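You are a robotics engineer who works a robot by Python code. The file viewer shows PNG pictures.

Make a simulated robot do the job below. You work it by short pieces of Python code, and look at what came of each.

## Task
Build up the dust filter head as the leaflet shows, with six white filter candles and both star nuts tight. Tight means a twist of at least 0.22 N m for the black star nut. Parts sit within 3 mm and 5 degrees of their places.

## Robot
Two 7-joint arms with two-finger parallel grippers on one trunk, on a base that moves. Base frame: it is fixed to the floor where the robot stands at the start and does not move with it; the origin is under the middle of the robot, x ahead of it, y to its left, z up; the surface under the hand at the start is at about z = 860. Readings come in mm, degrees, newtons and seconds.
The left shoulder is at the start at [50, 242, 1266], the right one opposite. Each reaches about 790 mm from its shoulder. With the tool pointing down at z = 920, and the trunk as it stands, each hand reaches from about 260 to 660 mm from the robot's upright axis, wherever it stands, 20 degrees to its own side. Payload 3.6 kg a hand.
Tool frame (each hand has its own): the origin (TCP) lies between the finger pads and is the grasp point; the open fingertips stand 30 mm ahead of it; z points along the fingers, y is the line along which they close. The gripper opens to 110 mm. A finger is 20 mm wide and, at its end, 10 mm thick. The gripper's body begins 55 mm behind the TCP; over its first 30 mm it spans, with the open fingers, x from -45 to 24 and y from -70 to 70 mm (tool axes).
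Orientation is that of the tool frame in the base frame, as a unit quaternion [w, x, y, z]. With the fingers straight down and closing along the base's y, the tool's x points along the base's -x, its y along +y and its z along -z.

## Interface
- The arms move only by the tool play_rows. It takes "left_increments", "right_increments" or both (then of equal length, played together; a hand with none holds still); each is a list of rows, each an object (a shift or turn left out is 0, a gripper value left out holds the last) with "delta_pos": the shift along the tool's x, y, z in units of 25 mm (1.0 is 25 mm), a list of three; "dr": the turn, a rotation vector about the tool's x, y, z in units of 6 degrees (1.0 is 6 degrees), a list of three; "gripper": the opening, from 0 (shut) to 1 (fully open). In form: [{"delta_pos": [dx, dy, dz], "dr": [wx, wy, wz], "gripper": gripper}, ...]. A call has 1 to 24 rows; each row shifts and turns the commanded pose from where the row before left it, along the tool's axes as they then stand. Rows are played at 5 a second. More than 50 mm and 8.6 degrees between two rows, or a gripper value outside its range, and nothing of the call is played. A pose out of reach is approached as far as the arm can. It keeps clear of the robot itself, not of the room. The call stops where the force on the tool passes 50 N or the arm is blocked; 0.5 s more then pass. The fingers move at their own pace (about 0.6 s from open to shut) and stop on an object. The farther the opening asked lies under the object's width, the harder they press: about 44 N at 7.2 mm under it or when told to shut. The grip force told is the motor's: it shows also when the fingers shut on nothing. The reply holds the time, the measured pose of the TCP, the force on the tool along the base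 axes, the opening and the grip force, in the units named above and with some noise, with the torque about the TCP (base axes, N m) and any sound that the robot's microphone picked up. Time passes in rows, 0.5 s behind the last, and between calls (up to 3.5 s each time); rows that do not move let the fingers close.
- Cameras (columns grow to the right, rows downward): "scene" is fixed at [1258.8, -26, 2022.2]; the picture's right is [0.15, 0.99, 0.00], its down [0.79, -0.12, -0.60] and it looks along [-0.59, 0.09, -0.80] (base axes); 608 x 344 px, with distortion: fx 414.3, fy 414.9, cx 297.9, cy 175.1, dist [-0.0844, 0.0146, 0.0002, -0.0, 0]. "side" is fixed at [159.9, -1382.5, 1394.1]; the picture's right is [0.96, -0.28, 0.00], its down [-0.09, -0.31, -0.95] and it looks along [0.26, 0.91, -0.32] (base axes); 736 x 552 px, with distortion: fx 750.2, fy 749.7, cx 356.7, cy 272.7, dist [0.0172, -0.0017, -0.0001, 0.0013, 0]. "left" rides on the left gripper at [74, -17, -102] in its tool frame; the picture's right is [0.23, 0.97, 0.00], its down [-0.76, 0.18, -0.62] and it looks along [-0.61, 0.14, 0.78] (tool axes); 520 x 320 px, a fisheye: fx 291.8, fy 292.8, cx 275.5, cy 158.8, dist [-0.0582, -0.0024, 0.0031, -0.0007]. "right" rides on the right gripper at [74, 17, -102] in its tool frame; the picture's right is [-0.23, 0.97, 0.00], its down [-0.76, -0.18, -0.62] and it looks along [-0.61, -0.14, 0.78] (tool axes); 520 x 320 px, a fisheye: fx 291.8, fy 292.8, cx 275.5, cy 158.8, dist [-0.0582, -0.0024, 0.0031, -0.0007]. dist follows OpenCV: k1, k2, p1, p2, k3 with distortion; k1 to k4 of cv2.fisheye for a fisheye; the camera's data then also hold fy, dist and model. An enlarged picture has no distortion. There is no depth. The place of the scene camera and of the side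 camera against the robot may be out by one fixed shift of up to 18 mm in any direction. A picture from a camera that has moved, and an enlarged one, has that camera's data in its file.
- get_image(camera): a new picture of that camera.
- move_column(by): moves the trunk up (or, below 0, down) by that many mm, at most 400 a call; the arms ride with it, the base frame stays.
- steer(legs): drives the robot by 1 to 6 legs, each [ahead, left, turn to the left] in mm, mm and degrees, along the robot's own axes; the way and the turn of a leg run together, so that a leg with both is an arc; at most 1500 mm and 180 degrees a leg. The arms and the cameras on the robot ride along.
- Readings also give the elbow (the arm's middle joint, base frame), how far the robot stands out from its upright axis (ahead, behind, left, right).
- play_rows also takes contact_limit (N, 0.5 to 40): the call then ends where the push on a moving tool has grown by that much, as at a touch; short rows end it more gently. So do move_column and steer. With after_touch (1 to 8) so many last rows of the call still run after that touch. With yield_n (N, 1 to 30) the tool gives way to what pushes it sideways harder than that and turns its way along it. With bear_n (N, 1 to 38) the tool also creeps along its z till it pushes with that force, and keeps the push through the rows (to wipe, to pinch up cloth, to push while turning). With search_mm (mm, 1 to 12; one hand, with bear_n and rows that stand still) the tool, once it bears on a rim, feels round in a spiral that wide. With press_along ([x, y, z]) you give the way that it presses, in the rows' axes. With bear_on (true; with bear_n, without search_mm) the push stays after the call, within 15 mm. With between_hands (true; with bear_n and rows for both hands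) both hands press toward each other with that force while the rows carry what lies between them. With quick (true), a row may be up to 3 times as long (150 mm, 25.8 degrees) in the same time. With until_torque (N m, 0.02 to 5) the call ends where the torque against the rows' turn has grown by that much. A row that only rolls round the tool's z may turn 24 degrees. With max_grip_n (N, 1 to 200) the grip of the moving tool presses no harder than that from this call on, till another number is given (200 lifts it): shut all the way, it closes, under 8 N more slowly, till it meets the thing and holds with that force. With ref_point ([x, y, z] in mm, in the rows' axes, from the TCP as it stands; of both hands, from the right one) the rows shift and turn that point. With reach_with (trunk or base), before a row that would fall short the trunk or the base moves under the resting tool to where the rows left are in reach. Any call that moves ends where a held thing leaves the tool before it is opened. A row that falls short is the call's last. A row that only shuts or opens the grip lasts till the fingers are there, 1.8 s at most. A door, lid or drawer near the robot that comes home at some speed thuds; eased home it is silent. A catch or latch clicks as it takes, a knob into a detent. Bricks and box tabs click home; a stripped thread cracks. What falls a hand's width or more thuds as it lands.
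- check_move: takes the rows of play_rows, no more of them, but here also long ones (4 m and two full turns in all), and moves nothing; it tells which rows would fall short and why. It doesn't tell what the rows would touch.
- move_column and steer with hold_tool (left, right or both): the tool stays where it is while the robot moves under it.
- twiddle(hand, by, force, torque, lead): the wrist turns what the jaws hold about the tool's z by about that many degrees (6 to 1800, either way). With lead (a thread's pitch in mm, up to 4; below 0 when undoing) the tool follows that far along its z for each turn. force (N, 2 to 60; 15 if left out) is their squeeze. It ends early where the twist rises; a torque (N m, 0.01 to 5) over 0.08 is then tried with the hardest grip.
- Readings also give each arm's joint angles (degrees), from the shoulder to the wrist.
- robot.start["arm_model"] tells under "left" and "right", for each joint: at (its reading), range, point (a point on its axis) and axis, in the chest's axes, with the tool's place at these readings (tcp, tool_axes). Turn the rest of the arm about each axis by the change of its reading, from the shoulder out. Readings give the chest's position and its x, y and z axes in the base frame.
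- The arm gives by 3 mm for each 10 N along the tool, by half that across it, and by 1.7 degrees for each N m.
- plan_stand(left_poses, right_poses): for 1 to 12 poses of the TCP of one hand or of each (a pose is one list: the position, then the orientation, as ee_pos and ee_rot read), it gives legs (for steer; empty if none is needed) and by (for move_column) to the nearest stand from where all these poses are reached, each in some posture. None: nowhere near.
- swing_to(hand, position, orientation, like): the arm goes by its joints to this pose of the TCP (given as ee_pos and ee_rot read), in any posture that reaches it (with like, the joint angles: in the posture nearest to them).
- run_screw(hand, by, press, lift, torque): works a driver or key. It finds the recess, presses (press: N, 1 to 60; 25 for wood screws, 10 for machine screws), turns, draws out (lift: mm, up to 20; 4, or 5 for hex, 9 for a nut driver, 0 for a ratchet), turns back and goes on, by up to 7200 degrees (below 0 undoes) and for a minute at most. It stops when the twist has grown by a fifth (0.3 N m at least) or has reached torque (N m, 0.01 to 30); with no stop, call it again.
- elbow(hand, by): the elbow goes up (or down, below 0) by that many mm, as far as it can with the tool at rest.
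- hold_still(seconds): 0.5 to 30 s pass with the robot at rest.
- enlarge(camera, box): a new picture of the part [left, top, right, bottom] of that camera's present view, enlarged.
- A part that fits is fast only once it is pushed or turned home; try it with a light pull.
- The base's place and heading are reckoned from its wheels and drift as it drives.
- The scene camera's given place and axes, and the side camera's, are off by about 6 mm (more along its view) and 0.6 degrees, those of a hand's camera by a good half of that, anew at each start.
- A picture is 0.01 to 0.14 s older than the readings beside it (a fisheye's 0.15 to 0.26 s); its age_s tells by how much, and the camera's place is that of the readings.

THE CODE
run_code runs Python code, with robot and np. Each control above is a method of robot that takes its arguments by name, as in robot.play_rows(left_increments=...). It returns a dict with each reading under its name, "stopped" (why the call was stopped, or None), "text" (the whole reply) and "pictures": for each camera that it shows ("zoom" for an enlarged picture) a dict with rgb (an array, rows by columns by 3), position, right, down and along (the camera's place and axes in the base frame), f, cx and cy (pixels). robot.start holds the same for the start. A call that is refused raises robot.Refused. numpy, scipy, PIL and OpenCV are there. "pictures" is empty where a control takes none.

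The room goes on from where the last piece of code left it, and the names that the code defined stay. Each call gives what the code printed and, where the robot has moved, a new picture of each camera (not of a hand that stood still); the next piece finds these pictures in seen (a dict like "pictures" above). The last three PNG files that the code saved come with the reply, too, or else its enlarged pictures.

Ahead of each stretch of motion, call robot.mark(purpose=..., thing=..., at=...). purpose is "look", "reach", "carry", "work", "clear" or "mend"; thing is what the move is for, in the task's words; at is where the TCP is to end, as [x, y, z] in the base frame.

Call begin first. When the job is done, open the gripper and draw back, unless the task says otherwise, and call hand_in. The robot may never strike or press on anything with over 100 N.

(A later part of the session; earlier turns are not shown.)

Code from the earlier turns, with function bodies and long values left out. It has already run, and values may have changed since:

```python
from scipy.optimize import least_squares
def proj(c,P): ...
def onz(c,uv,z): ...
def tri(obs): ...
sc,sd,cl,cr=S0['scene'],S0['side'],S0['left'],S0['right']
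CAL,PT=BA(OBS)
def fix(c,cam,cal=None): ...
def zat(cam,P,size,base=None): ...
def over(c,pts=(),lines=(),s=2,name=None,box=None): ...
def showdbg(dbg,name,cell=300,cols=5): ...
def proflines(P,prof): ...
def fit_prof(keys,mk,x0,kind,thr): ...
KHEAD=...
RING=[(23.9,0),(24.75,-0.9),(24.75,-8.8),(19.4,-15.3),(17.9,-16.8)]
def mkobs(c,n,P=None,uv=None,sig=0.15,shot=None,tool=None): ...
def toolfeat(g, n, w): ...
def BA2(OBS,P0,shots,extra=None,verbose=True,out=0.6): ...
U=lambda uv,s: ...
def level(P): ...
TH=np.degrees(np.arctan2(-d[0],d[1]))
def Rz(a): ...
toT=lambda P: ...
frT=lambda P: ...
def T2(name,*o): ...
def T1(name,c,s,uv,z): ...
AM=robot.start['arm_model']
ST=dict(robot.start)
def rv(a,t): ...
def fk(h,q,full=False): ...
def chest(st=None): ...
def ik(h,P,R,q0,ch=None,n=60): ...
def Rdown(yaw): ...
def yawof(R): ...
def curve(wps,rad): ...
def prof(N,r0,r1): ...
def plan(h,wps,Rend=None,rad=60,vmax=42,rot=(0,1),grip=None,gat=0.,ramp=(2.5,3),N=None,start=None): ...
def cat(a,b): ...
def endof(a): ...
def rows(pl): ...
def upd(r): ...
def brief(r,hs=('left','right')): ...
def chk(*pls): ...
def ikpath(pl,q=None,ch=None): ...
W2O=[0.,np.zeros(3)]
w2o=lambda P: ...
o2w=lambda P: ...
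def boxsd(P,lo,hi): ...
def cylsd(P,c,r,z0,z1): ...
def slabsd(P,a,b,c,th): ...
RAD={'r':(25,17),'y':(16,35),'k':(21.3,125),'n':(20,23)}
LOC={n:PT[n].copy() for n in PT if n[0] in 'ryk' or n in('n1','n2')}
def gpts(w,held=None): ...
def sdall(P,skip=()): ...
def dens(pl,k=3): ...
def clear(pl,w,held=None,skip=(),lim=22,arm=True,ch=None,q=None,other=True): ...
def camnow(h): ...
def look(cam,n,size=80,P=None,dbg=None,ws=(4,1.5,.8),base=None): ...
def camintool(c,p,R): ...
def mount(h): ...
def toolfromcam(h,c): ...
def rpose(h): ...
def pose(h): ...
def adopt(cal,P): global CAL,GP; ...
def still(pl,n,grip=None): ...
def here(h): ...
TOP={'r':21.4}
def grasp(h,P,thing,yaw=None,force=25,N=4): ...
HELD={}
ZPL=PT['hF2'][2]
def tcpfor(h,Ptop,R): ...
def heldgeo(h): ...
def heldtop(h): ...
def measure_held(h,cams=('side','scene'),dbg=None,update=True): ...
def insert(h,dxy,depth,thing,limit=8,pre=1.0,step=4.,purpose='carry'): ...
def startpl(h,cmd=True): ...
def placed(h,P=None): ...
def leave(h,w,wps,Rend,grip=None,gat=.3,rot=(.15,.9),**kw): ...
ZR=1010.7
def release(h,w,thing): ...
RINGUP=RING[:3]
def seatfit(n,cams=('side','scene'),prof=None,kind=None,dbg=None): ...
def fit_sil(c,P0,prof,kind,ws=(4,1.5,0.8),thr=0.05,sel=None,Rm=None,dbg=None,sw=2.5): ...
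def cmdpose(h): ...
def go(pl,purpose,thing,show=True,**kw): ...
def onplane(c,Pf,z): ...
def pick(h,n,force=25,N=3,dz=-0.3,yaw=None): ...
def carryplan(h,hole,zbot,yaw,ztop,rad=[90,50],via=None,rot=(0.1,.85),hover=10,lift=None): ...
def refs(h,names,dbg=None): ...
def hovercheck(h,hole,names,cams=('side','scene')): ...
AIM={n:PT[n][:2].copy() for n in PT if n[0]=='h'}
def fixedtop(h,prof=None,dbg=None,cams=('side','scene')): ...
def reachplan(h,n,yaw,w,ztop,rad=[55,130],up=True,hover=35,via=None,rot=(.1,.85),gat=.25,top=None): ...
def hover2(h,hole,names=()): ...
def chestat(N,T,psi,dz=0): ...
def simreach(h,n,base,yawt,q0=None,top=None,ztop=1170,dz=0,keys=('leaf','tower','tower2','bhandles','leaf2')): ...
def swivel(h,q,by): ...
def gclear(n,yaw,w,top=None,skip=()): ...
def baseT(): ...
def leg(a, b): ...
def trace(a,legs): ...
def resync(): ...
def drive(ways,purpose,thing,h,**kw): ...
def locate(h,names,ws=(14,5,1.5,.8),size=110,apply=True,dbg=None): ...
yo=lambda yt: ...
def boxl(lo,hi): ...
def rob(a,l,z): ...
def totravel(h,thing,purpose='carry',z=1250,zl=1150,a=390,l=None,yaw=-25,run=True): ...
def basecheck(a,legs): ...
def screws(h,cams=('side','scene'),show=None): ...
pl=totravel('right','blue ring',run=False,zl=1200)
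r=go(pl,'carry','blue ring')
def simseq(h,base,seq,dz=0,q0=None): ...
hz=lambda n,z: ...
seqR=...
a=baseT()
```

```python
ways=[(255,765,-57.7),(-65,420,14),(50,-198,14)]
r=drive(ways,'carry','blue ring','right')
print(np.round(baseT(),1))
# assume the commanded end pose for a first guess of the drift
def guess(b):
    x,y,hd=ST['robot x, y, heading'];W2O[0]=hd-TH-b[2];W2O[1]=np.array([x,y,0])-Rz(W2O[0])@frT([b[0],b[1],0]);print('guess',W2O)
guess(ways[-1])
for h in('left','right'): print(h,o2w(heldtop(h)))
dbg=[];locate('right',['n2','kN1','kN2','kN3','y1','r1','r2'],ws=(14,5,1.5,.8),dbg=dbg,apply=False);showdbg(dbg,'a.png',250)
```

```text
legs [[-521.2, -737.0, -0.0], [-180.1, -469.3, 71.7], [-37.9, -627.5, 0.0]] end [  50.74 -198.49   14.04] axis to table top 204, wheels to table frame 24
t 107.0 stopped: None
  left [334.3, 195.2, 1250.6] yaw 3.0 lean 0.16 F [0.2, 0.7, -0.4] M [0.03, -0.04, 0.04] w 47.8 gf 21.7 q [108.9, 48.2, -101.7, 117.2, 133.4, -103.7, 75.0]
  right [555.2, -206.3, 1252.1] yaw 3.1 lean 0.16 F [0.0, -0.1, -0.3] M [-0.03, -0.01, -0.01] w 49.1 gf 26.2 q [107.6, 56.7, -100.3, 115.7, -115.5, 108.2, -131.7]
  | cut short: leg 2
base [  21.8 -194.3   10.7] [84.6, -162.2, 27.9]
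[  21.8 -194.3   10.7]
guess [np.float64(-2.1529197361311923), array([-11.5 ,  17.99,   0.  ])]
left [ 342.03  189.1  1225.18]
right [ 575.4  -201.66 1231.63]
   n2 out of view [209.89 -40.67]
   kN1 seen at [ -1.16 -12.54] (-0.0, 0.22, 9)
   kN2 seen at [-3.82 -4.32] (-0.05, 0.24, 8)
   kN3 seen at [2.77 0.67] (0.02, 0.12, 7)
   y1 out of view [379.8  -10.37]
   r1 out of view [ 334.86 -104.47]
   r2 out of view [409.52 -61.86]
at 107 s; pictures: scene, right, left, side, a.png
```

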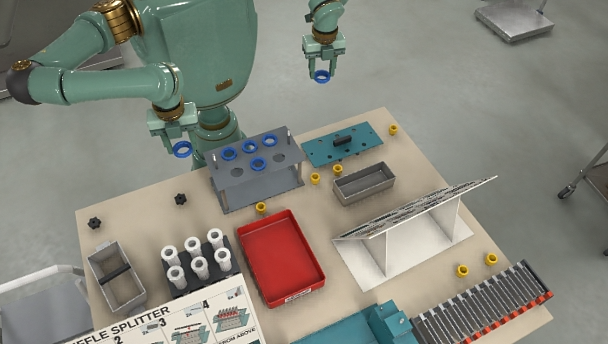

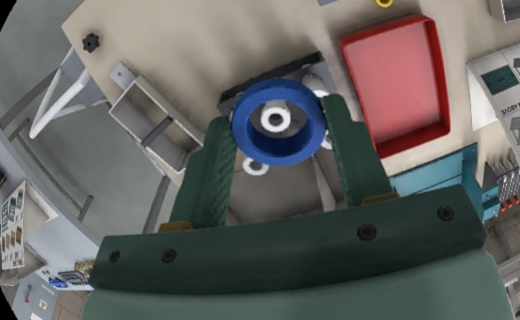

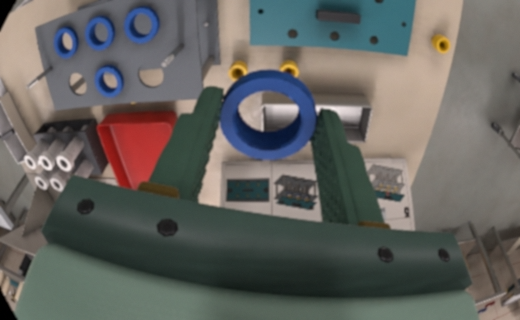

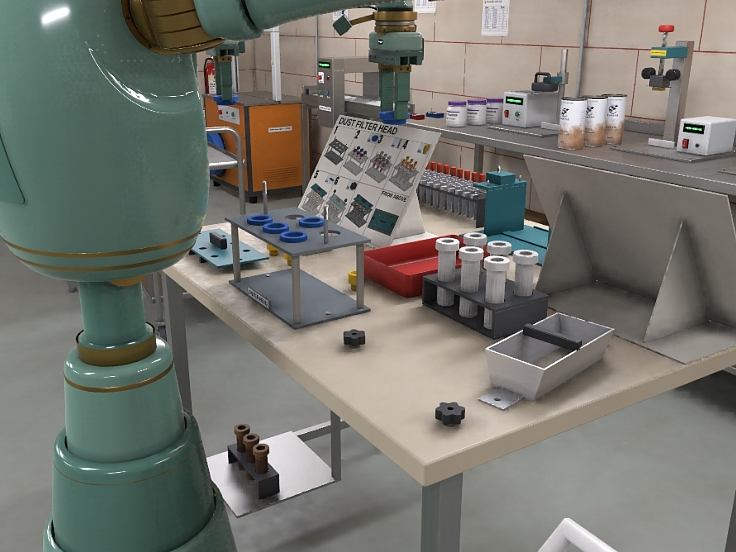

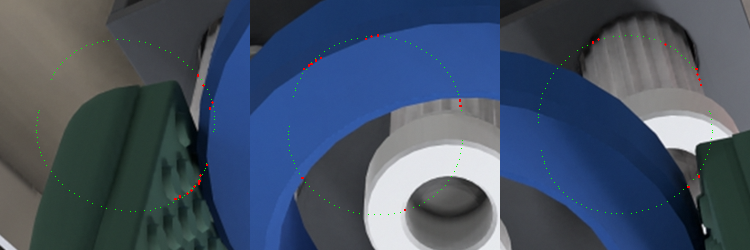

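```python
fsc=fix(sc,'scene');A=[];B=[];dbg=[]
for h,uv in(('right',(182,148.5)),('left',(322,76))):
    Po=heldtop(h);P=onz(fsc,uv,Po[2]-3)[0]+[0,0,3];obs=[]
    for cam in('scene','side'):
        c=zat(cam,P,90);f=fit_sil(c,P,RING,'blue',ws=(7,3,1.2,.7),dbg=dbg)
        if f: obs.append((c,proj(c,f[0])[0]));print(cam,f[0]-P,f[1:])
    Pt,e=tri(obs);print(h,Pt,e,'z diff',Pt[2]-Po[2]);A.append(Pt[:2]);B.append(Po[:2])
A,B=np.array(A),np.array(B)
s=least_squares(lambda x:(A@Rz(x[0])[:2,:2].T+x[1:]-B).ravel(),[0,0,0]);print(s.x,s.fun);W2O[0]=s.x[0];W2O[1]=np.r_[s.x[1:],0];print(np.round(baseT(),1))
locate('left',['r1','r2','r3','r4','y4','y2'],ws=(5,1.5,.8),dbg=dbg,apply=False);locate('right',['n1'],ws=(4,1.5,.8),dbg=dbg,apply=False)
showdbg(dbg,'a.png',250)
```

```text
scene [ 0.51  1.16 -0.73] (0.01, 0.06, 79)
side [-0.21 -0.07 -1.16] (0.11, 0.05, 84)
right [ 557.41 -208.23 1230.37] [0.1, 0.1] z diff -1.2592433988604625
scene [-0.29 -0.49  0.21] (-0.01, 0.05, 69)
side [ 1.41 -0.01  1.57] (-0.06, 0.02, 87)
left [ 330.65  187.35 1226.81] [0.0, 0.0] z diff 1.627185842072322
[-1.13  2.92 13.67] [ 0.2  -0.36 -0.2   0.36]
[  33.6 -191.    13. ]
   r1 seen at [0.32 1.88] (0.13, 0.07, 90)
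   r2 seen at [0.48 1.73] (0.1, 0.06, 90)
   r3 seen at [0.39 1.71] (0.12, 0.06, 90)
   r4 seen at [0.25 1.6 ] (0.14, 0.08, 90)
   y4 seen at [-0.22 -1.21] (-0.05, 0.04, 90)
   y2 seen at [-0.28  1.14] (0.08, 0.14, 57)
W2O [-1.05  3.18 14.62] res [ 0.11 -0.38 -0.17 -0.16 -0.05 -0.24 -0.01 -0.15 -0.17  2.55  0.34  0.43]
   n1 seen at [ 1.64 -0.47] (0.08, 0.02, 90)
W2O [-1.13  4.56 13.2 ] res [0. 0.]
at 107 s; pictures: a.png
```

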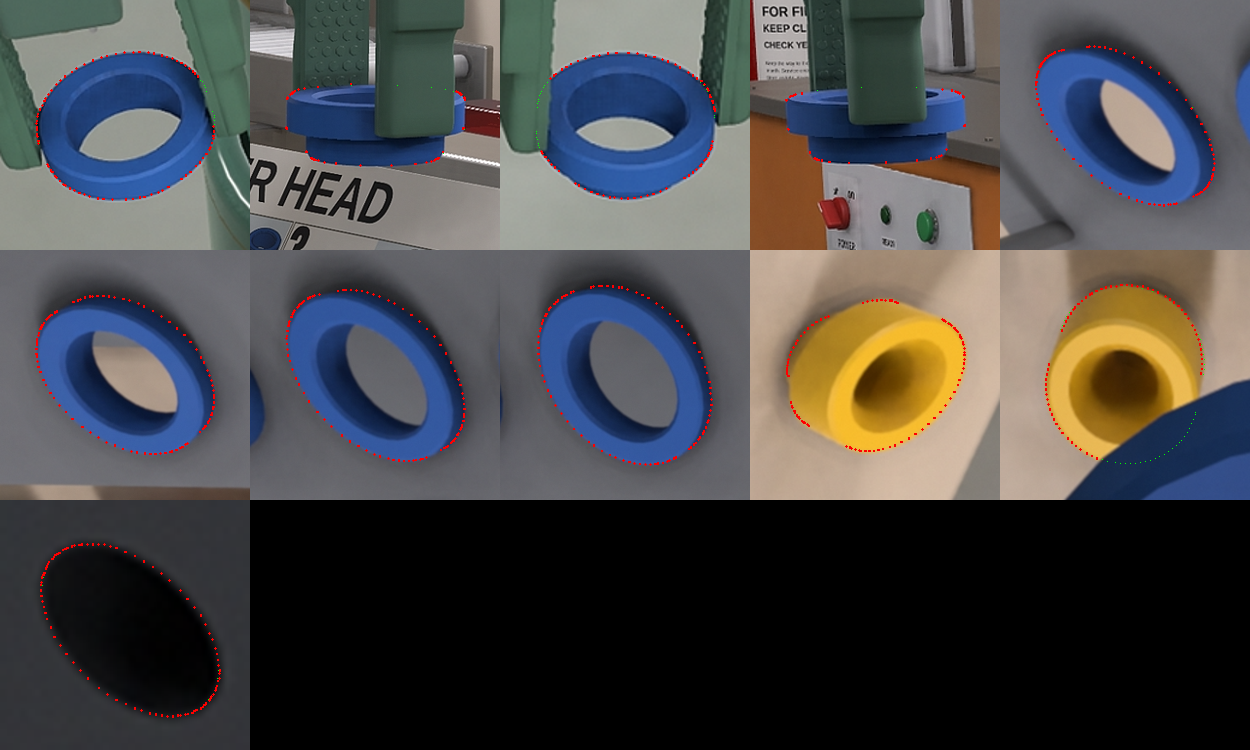

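```python
def carry2(h,hole,zbot,yawt,zmid,hover=10,rad=[60],via=None,rot=(0,.8),run=True):
    n,o=HELD[h];Re=Rdown(yo(yawt));T=tcpfor(h,w2o(np.r_[AIM[hole],zbot+hover+RAD[n[0]][1]]),Re);p,R=cmdpose(h)
    pl=plan(h,(via or [])+[[T[0],T[1],zmid],T],Re,rad=rad,rot=rot,start=(p,R),ramp=(2.5,4));clear(pl,ST[h+'_grip_width'],heldgeo(h),skip=(n,));t=chk(pl);print(t);return pl
pl=carry2('right','hF1',ZPL,-45,1170,rad=[70])
```

```text
q end [  77.   32. -101.  107. -135.   91.  -70.] ikerr 0.0
  rows 10 clear: [(10.3, 'held', 'frame', 'row 10.0'), (17.5, 'fing', 'frame', 'row 10.0'), (18.2, 'fing', 'r2', 'row 10.0'), (18.7, 'fing', 'sR', 'row 8.0'), (19.3, 'held', 'r2', 'row 10.0'), (187, 'hand', 'other hand', '')]
every row is in reach
at 107 s; pictures: scene, side
```

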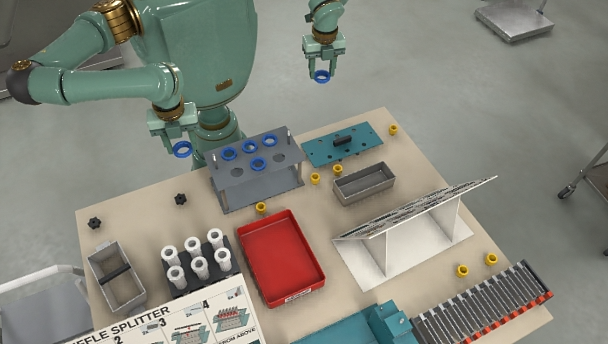

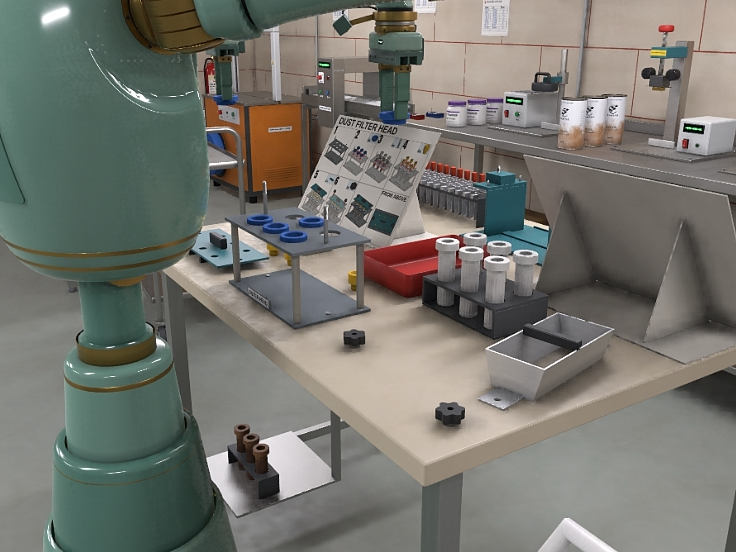

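```python
r=go(still(pl,2),'carry','blue ring')
e,zt=hover2('right','hF1',['r1','r2','r3'])
```

```text
t 109.5 stopped: None
  right [476.1, -89.2, 1049.6] yaw -29.8 lean 0.16 F [0.9, 0.1, 0.5] M [0.0, 0.0, 0.01] w 49.1 gf 26.0 q [77.2, 31.9, -101.6, 107.3, -134.5, 90.4, -70.2]
  | right joints allow a turn about the tool's z of: [260.0, -120.0]
  err to aim [array([ 0.05,  0.34, -2.21])] true-cmd [array([ 0.05,  0.34, -2.21])]
held in tool [-1.13 -0.01 20.23] was [-1.16 -0.11 20.23] (0.05, 0.05, 89)
   side across [ 0.85 -0.07  0.52] (0.14, 0.03, 50)
   scene across [ 0.01 -1.57  0.1 ] (0.26, 0.08, 61)
   top by fixed cameras [ 475.13  -93.78 1027.28] minus hand [ 0.54 -1.5   0.87] [0.1, 0.1]
   r1 seen at [-0.38  1.7 ] (-0.02, 0.04, 90)
   r2 seen at [-0.79  0.51] (-0.08, 0.04, 56)
   r3 out of view [221.37 -65.47]
hand camera says move [-0.7   0.67]
fixed cameras say move [-0.63  1.07] top z 1027.2785999596174
at 110 s; pictures: scene, right, side, a.png
```

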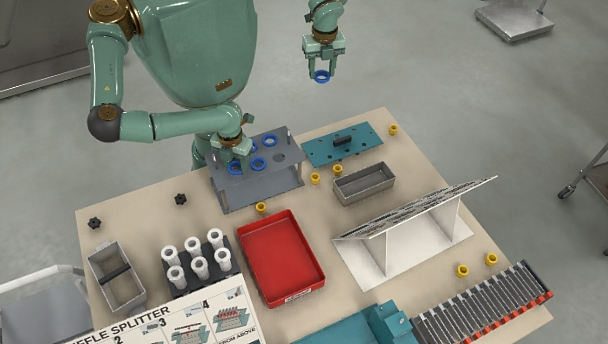

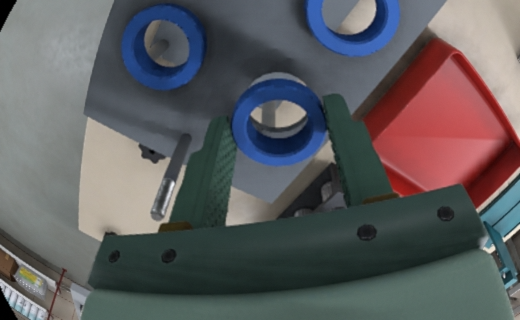

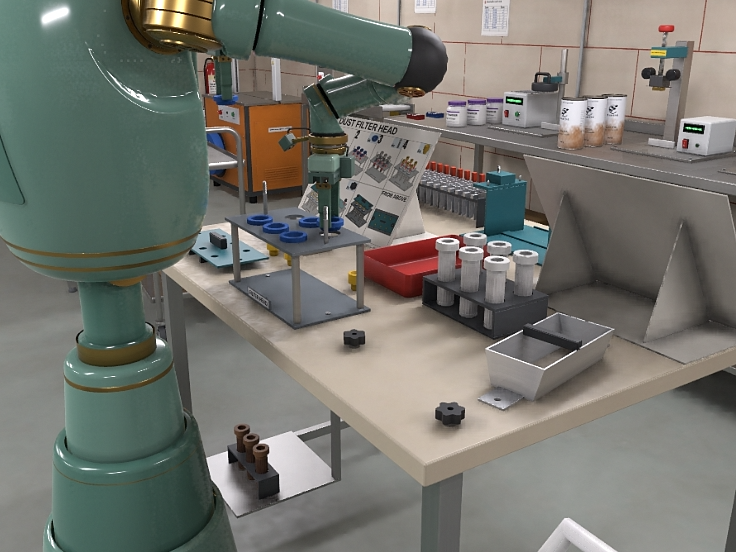

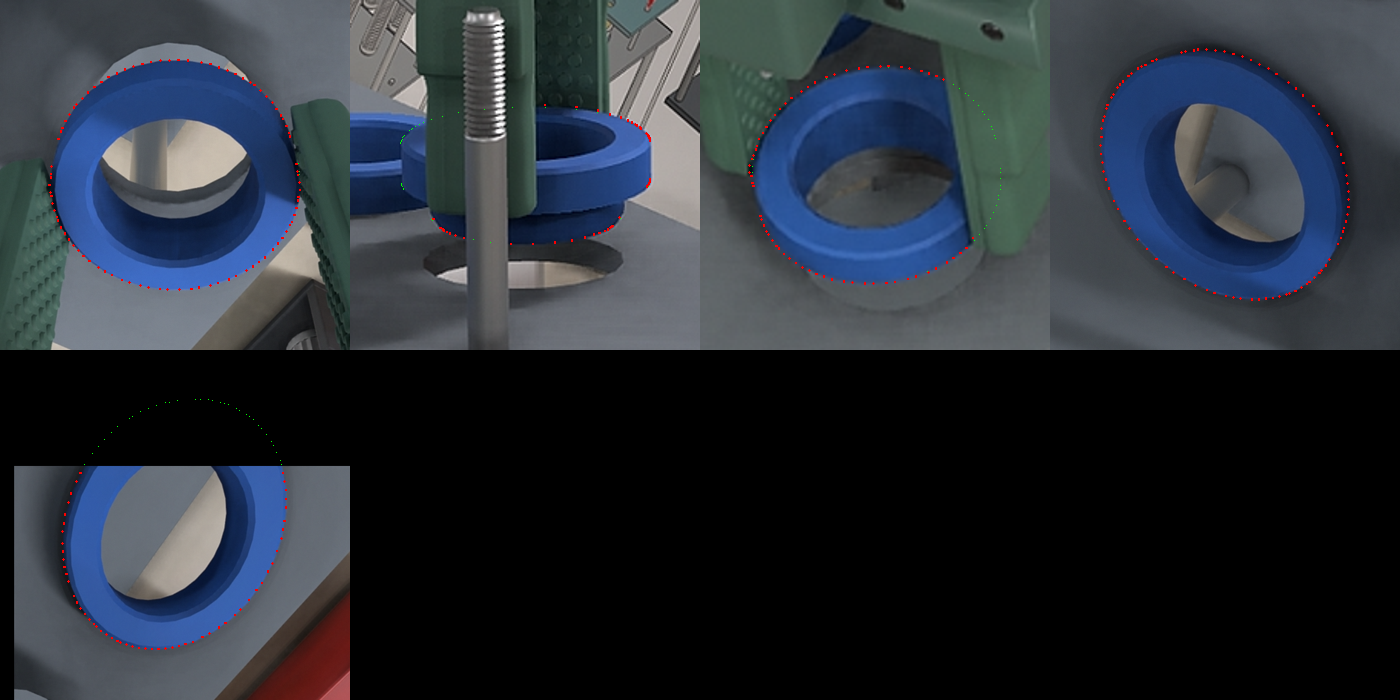

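```python
def insert(h,dxy,depth,thing,limit=8,pre=1.0,step=4.,purpose='carry',Re=None):
    p,R=pose(h);Re=R if Re is None else Re;n=int(np.ceil((depth-pre)/step))
    P=[p,p+[dxy[0],dxy[1],-pre]]+[p+[dxy[0],dxy[1],-z] for z in np.linspace(pre,depth,n+1)[1:]]
    pl=dict(h=h,P=np.array(P),R=np.array([R]+[Re]*(len(P)-1)),G=[None]*len(P))
    return go(pl,purpose,thing,contact_limit=limit)
r=insert('right',(-0.7,0.9),zt-ZR+5,'blue ring',pre=4,step=4,limit=9)
dbg=[];Pt=fixedtop('right',RINGUP,dbg);print(Pt-PT['hF1']);showdbg(dbg,'a.png',450)
```

```text
t 111.6 stopped: stopped in row 6 (right hand): the force on the tool changed by as much as was asked; the commanded pose now lies on the row's line, as far along as the tool got
  right [475.2, -87.1, 1031.3] yaw -29.8 lean 0.16 F [0.0, -0.8, 2.6] M [0.0, 0.03, 0.01] w 49.1 gf 26.0 q [75.4, 31.1, -102.3, 105.5, -135.4, 88.7, -69.8]
  | right joints allow a turn about the tool's z of: [260.0, -120.0] / stopped in row 6 (right hand): the force on the tool changed by as much as was asked; the commanded pose now lies on the row's line, as far along as the tool got
  err to aim [array([0.8 , 0.7 , 6.02])] true-cmd [array([0., 0., 0.])]
   side across [-0.07 -0.18 -0.69] (0.14, 0.04, 71)
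   scene across [-0.22 -2.23  0.32] (0.22, 0.08, 63)
   top by fixed cameras [ 474.05  -92.98 1010.75] minus hand [-0.57 -2.25 -0.11] [0.0, 0.0]
[-0.43 -0.26  9.14]
at 112 s; pictures: scene, right, side, a.png
```

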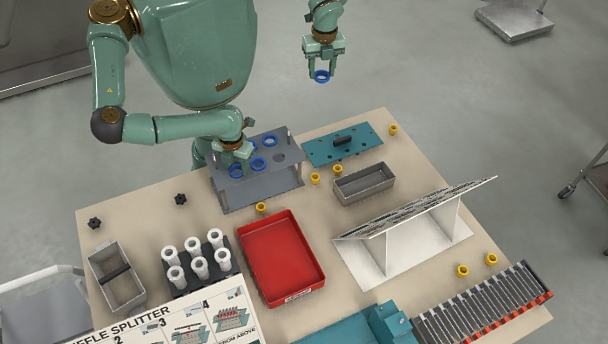

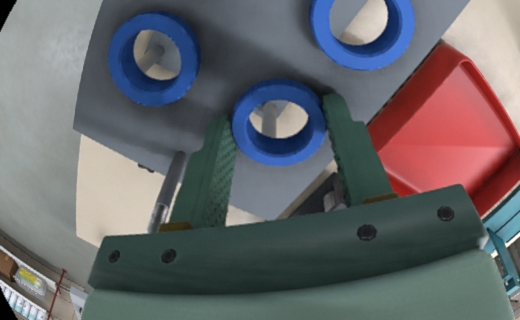

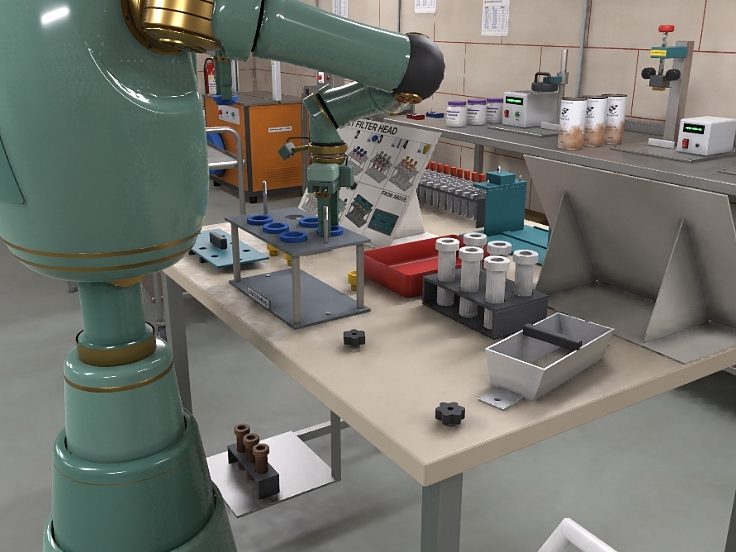

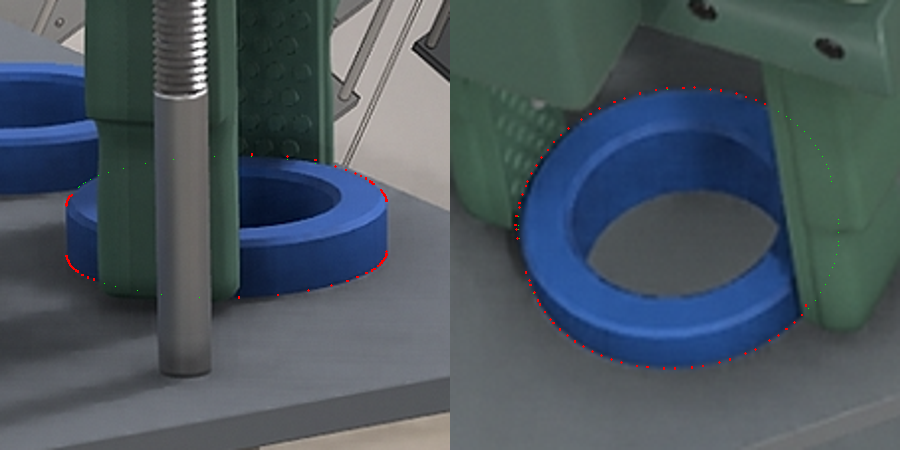

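```python
placed('right',np.r_[Pt[:2],ZR]);release('right',59,'blue ring')
pl=reachplan('right','kN3',yo(-45),62,1135,rad=[50,70],hover=35)
for k in('kF1','kF2','kF3'):
    p2=plan('right',[w2o(LOC[k]+[0,0,17.5])],Rdown(yo(-45)));print(k,chk(p2),ikpath(p2)[-1][0].round(0))
```

```text
q end [  79.   39. -100.   73. -118.   83. -110.] ikerr 0.0
  rows 13 clear: [(-0.4, 'fing', 'frame', 'row 0.0'), (3.8, 'fing', 'r5', 'row 0.0'), (13.3, 'fing', 'r2', 'row 0.0'), (14.0, 'fing', 'sR', 'row 0.0'), (18.3, 'fing', 'r1', 'row 0.0'), (18.6, 'body', 'sR', 'row 0.0'), (188, 'hand', 'other hand', '')]
  q end [  75.   37. -100.   69. -118.   79. -110.] ikerr 0.0
  rows 1 clear: [(15.6, 'fing', 'kN2', 'row 0.7'), (15.7, 'fing', 'kF3', 'row 0.7')]
every row is in reach
kF1 every row is in reach [  74.   35.  -98.   36. -106.   80. -144.]
kF2 every row is in reach [  74.   30.  -98.   39. -109.   80. -136.]
kF3 every row is in reach [  74.   22.  -98.   35. -111.   82. -132.]
at 112 s; pictures: scene, right, side
```

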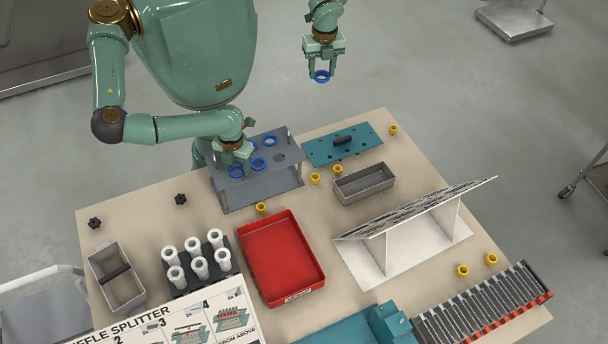

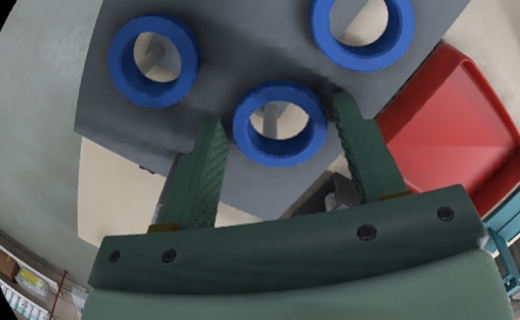

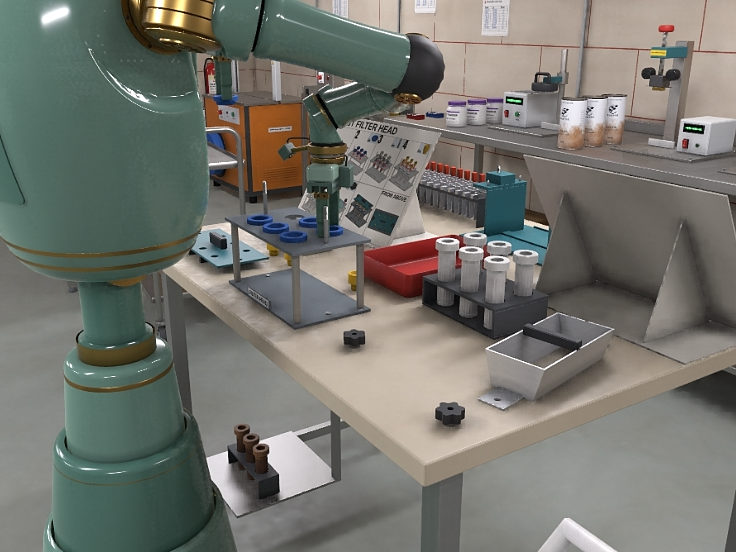

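```python
r=go(pl,'reach','white filter candle');assert not r['stopped']
pl=carry2('left','hF3',ZPL,-35,1170,rad=[70])
```

```text
t 114.9 stopped: None
  right [677.7, -169.1, 1042.5] yaw -29.8 lean 0.00 F [-0.8, 0.0, -0.9] M [0.0, 0.02, -0.01] w 62.1 gf 0.0 q [79.5, 38.8, -100.8, 72.6, -117.5, 82.7, -110.7]
  | right joints allow a turn about the tool's z of: [300.0, -60.0]
  err to aim [array([ 0.27, -1.39, -1.9 ])] true-cmd [array([ 0.27, -1.39, -1.9 ])]
  q end [  80.   14. -103.   91.  104.  -89.   58.] ikerr 0.0
  rows 11 clear: [(10.3, 'held', 'frame', 'row 11.0'), (18.4, 'fing', 'r2', 'row 11.0'), (20.5, 'fing', 'frame', 'row 11.0'), (21.2, 'held', 'r2', 'row 11.0'), (177, 'hand', 'other hand', '')]
every row is in reach
at 115 s; pictures: scene, right, side
```

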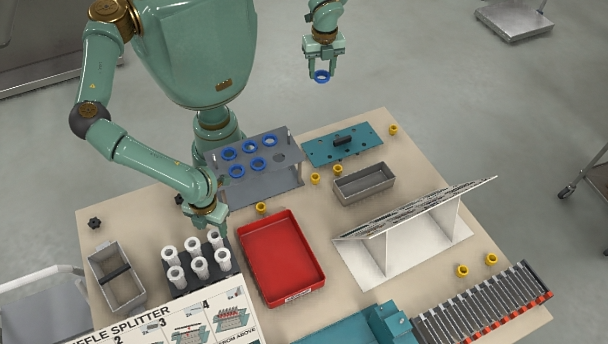

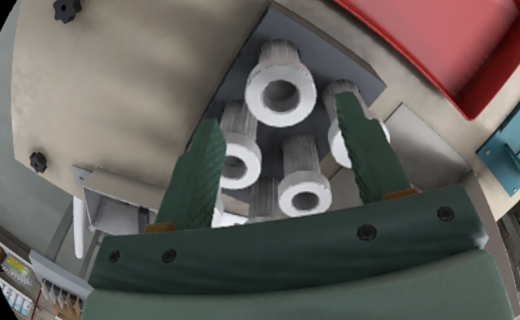

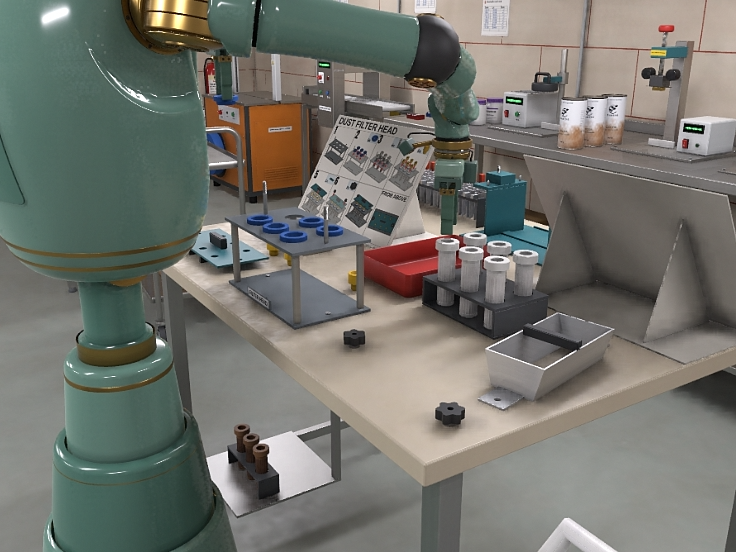

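```python
r=go(still(pl,2),'carry','blue ring')
e,zt=hover2('left','hF3',['r4','r2','r3'])
```

```text
t 117.9 stopped: None
  left [436.1, 47.0, 1053.5] yaw -20.0 lean 0.16 F [-0.6, -0.9, -0.5] M [0.02, 0.0, 0.01] w 47.8 gf 21.9 q [80.6, 14.1, -103.5, 91.4, 104.4, -88.4, 58.2]
  | left joints allow a turn about the tool's z of: [230.0, -140.0]
  err to aim [array([-2.14, -1.37,  0.43])] true-cmd [array([-2.14, -1.37,  0.43])]
held in tool [-2.38 -0.19 23.18] was [-2.42 -0.1  23.18] (0.09, 0.05, 79)
   side across [-0.27  0.44  1.58] (0.02, 0.04, 83)
   scene across [-0.76  0.74  0.69] (0.25, 0.11, 68)
   top by fixed cameras [ 433.6    40.7  1030.53] minus hand [-0.18  0.7   1.48] [0.1, 0.1]
   r4 seen at [ 0.61 -0.3 ] (0.01, 0.02, 41)
   r2 seen at [0.46 0.2 ] (-0.01, 0.03, 45)
   r3 seen at [0.62 0.23] (-0.01, 0.06, 90)
hand camera says move [2.69 1.65]
fixed cameras say move [2.31 0.73] top z 1030.5327519412033
at 118 s; pictures: scene, left, side, a.png
```

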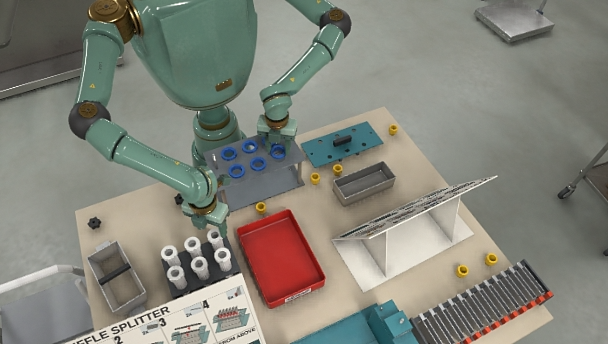

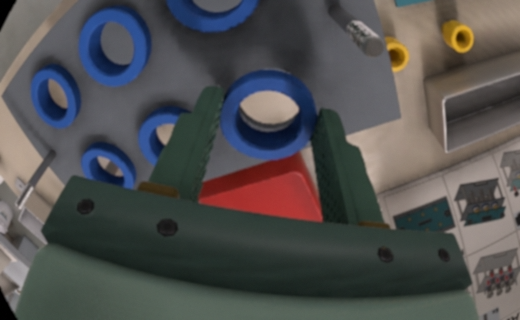

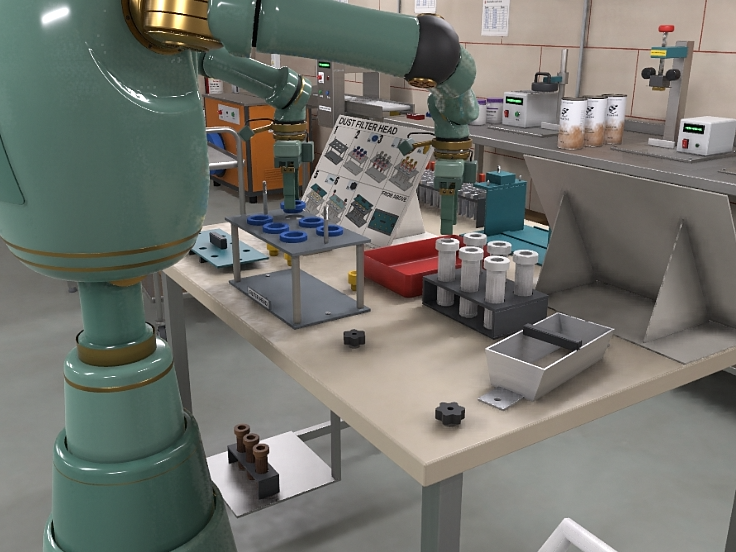

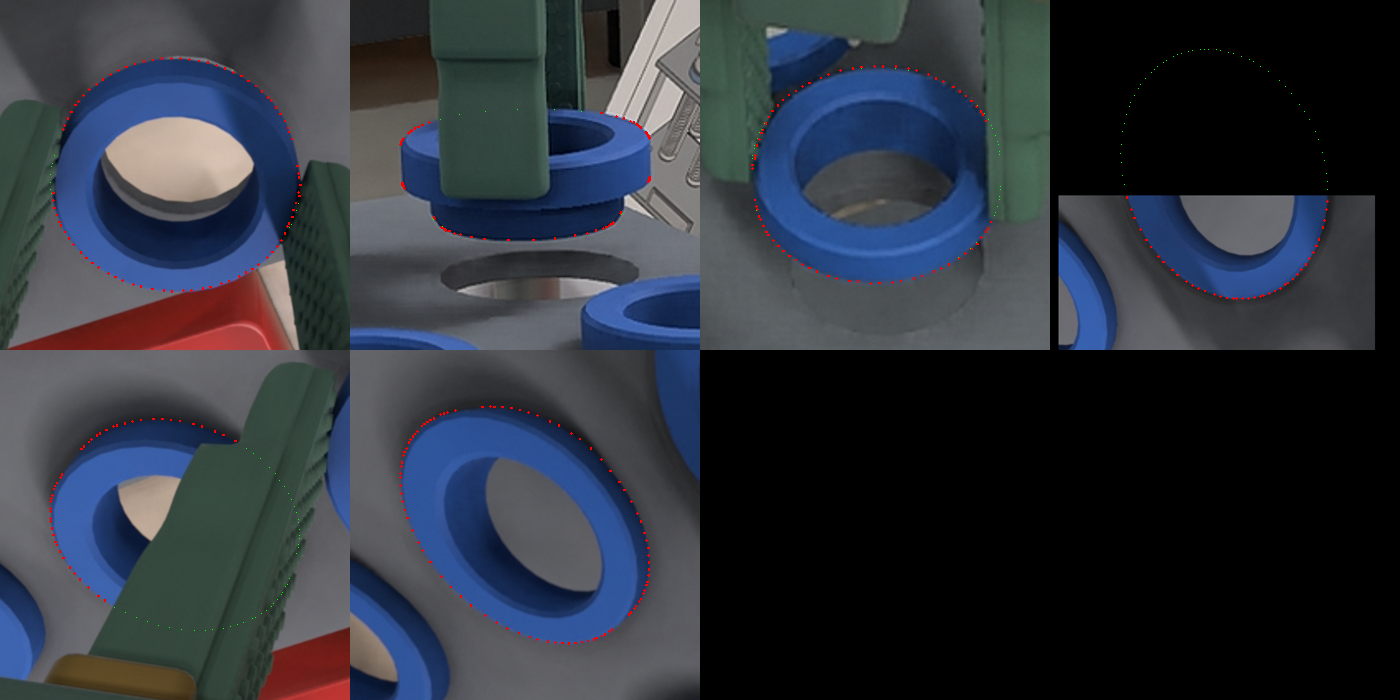

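```python
r=insert('left',(2.1,0.7),zt-ZR+5,'blue ring',pre=4,step=4,limit=9)
dbg=[];Pt=fixedtop('left',RINGUP,dbg);print(Pt-PT['hF3']);showdbg(dbg,'a.png',450)
```

```text
t 120.0 stopped: stopped in row 7 (left hand): the force on the tool changed by as much as was asked; the commanded pose now lies on the row's line, as far along as the tool got
  left [438.7, 47.8, 1033.8] yaw -20.0 lean 0.16 F [-1.2, 0.0, 1.7] M [-0.05, 0.05, 0.0] w 47.8 gf 21.6 q [78.1, 13.2, -103.8, 88.3, 102.2, -86.8, 56.0]
  | left joints allow a turn about the tool's z of: [230.0, -120.0] / stopped in row 7 (left hand): the force on the tool changed by as much as was asked; the commanded pose now lies on the row's line, as far along as the tool got
  err to aim [array([1.33, 0.85, 4.55])] true-cmd [array([0., 0., 0.])]
   side across [-0.45  0.57  1.86] (0.05, 0.04, 72)
   scene across [-1.16  0.47  0.98] (0.25, 0.09, 69)
   top by fixed cameras [ 436.65   41.99 1010.65] minus hand [-0.46  0.42  1.88] [0.0, 0.0]
[0.76 0.52 9.03]
at 120 s; pictures: scene, left, side, a.png
```

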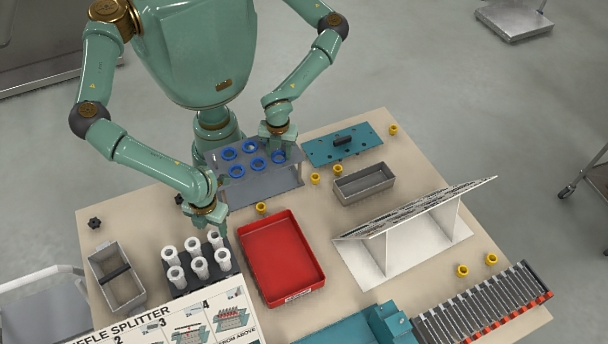

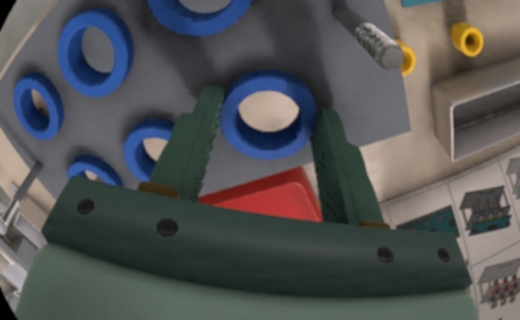

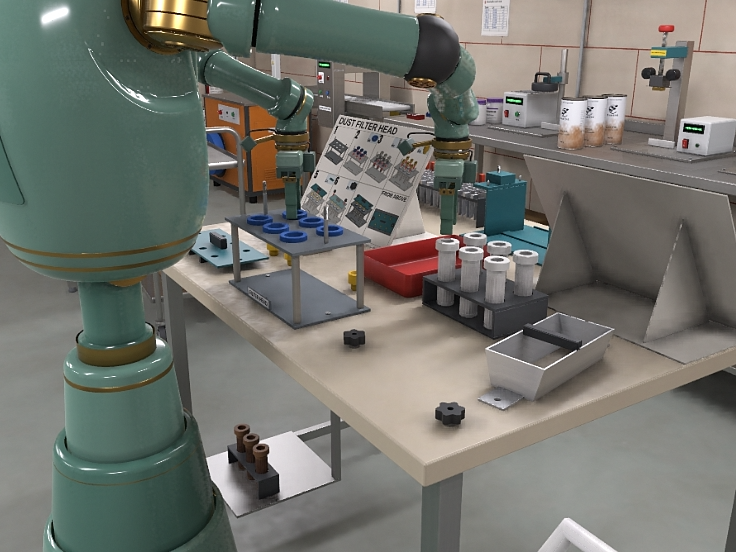

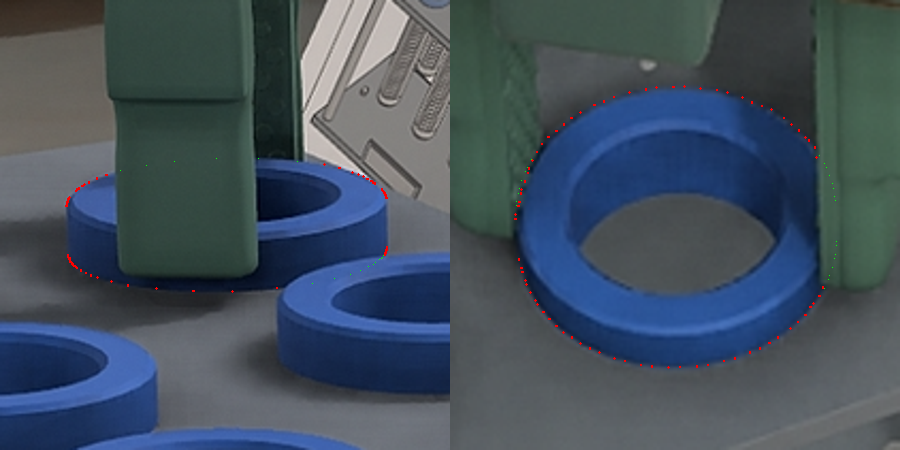

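```python
placed('left',np.r_[Pt[:2],ZR]);h='left';p=cmdpose(h)[0]
pl=leave(h,58,[p+[0,0,130],rob(380,250,1250)],Rdown(ST['robot x, y, heading'][2]-25),rad=[70],rot=(.35,.95))
clear(pl,58);t=chk(pl);print(t);assert 'every row' in t
r=go(pl,'clear','blue ring')
RINGAT={'hN1':'r1','hF2':'r2','hN2':'r3','hN3':'r4','hF1':'r5','hF3':'r6'}
for hh,n in RINGAT.items():
    P=seatfit(n)
    if P is not None and np.linalg.norm(P-LOC[n])<1.5: LOC[n][:2]=P[:2]
    print(hh,LOC[n]-PT[hh]);AIM[hh]=LOC[n][:2].copy()
KB=[(15.9,-15),(15.9,-122),(14,-124)]
c=zat('side',LOC['kN2']-[0,0,62],150);over(c,[],proflines(LOC['kN2'],KHEAD+KB)+proflines(LOC['kN3'],KHEAD+KB),2,'a.png')
```

```text
q end [ 110.   57. -103.  120.  133. -106.   69.] ikerr 0.0
  rows 13 clear: [(0.6, 'fing', 'frame', 'row 0.0'), (3.9, 'fing', 'r6', 'row 0.0'), (11.2, 'fing', 'r2', 'row 0.0'), (177, 'hand', 'other hand', '')]
every row is in reach
t 123.2 stopped: None
  left [303.4, 236.5, 1252.6] yaw 3.0 lean 0.26 F [0.2, -0.3, 0.7] M [0.01, 0.03, -0.01] w 57.4 gf 0.0 q [111.2, 57.1, -103.8, 119.2, 134.3, -105.8, 69.0]
  | left joints allow a turn about the tool's z of: [280.0, -120.0]
  err to aim [array([ 1.57, -1.14,  1.55])] true-cmd [array([ 1.57, -1.14,  1.55])]
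   side [-0.02  0.02  0.06] (0.11, 0.03, 81)
   scene [-0.04  0.09  0.02] (0.22, 0.05, 90)
r1 at [ 402.29 -113.01 1010.74] off [-0.01  0.09  0.04] [0.0, 0.0]
hN1 [0.62 0.54 9.08]
   side [ 0.52 -0.12 -0.02] (0.08, 0.03, 48)
   scene [ 0.28 -0.01 -0.23] (0.22, 0.06, 90)
r2 at [ 455.6   -25.32 1010.68] off [ 0.5  -0.02 -0.02] [0.0, 0.0]
hF2 [0.38 0.18 9.08]
   side [0.01 0.01 0.04] (0.09, 0.02, 70)
   scene [-0.    0.08  0.  ] (0.22, 0.05, 90)
r3 at [ 382.41  -45.87 1010.72] off [0.02 0.08 0.02] [0.0, 0.0]
hN2 [0.09 0.73 9.08]
   side [-0.04  0.02  0.06] (0.09, 0.03, 79)
   scene [0.01 0.1  0.  ] (0.22, 0.05, 90)
r4 at [ 363.44   20.8  1010.72] off [-0.01  0.11  0.02] [0.0, 0.0]
hN3 [0.41 0.28 9.07]
   side [-0.21  0.05  0.01] (0.08, 0.02, 78)
   scene [-0.09  0.13  0.06] (0.24, 0.06, 90)
r5 at [ 473.87  -92.86 1010.68] off [-0.17  0.13 -0.02] [0.0, 0.0]
hF1 [-0.61 -0.14  9.09]
   side [-0.08  0.01 -0.03] (0.07, 0.04, 80)
   scene [-0.08  0.07  0.07] (0.22, 0.06, 90)
r6 at [ 436.55   42.04 1010.68] off [-0.1   0.06 -0.02] [0.0, 0.0]
hF3 [0.65 0.58 9.08]
at 123 s; pictures: scene, left, side, a.png
```

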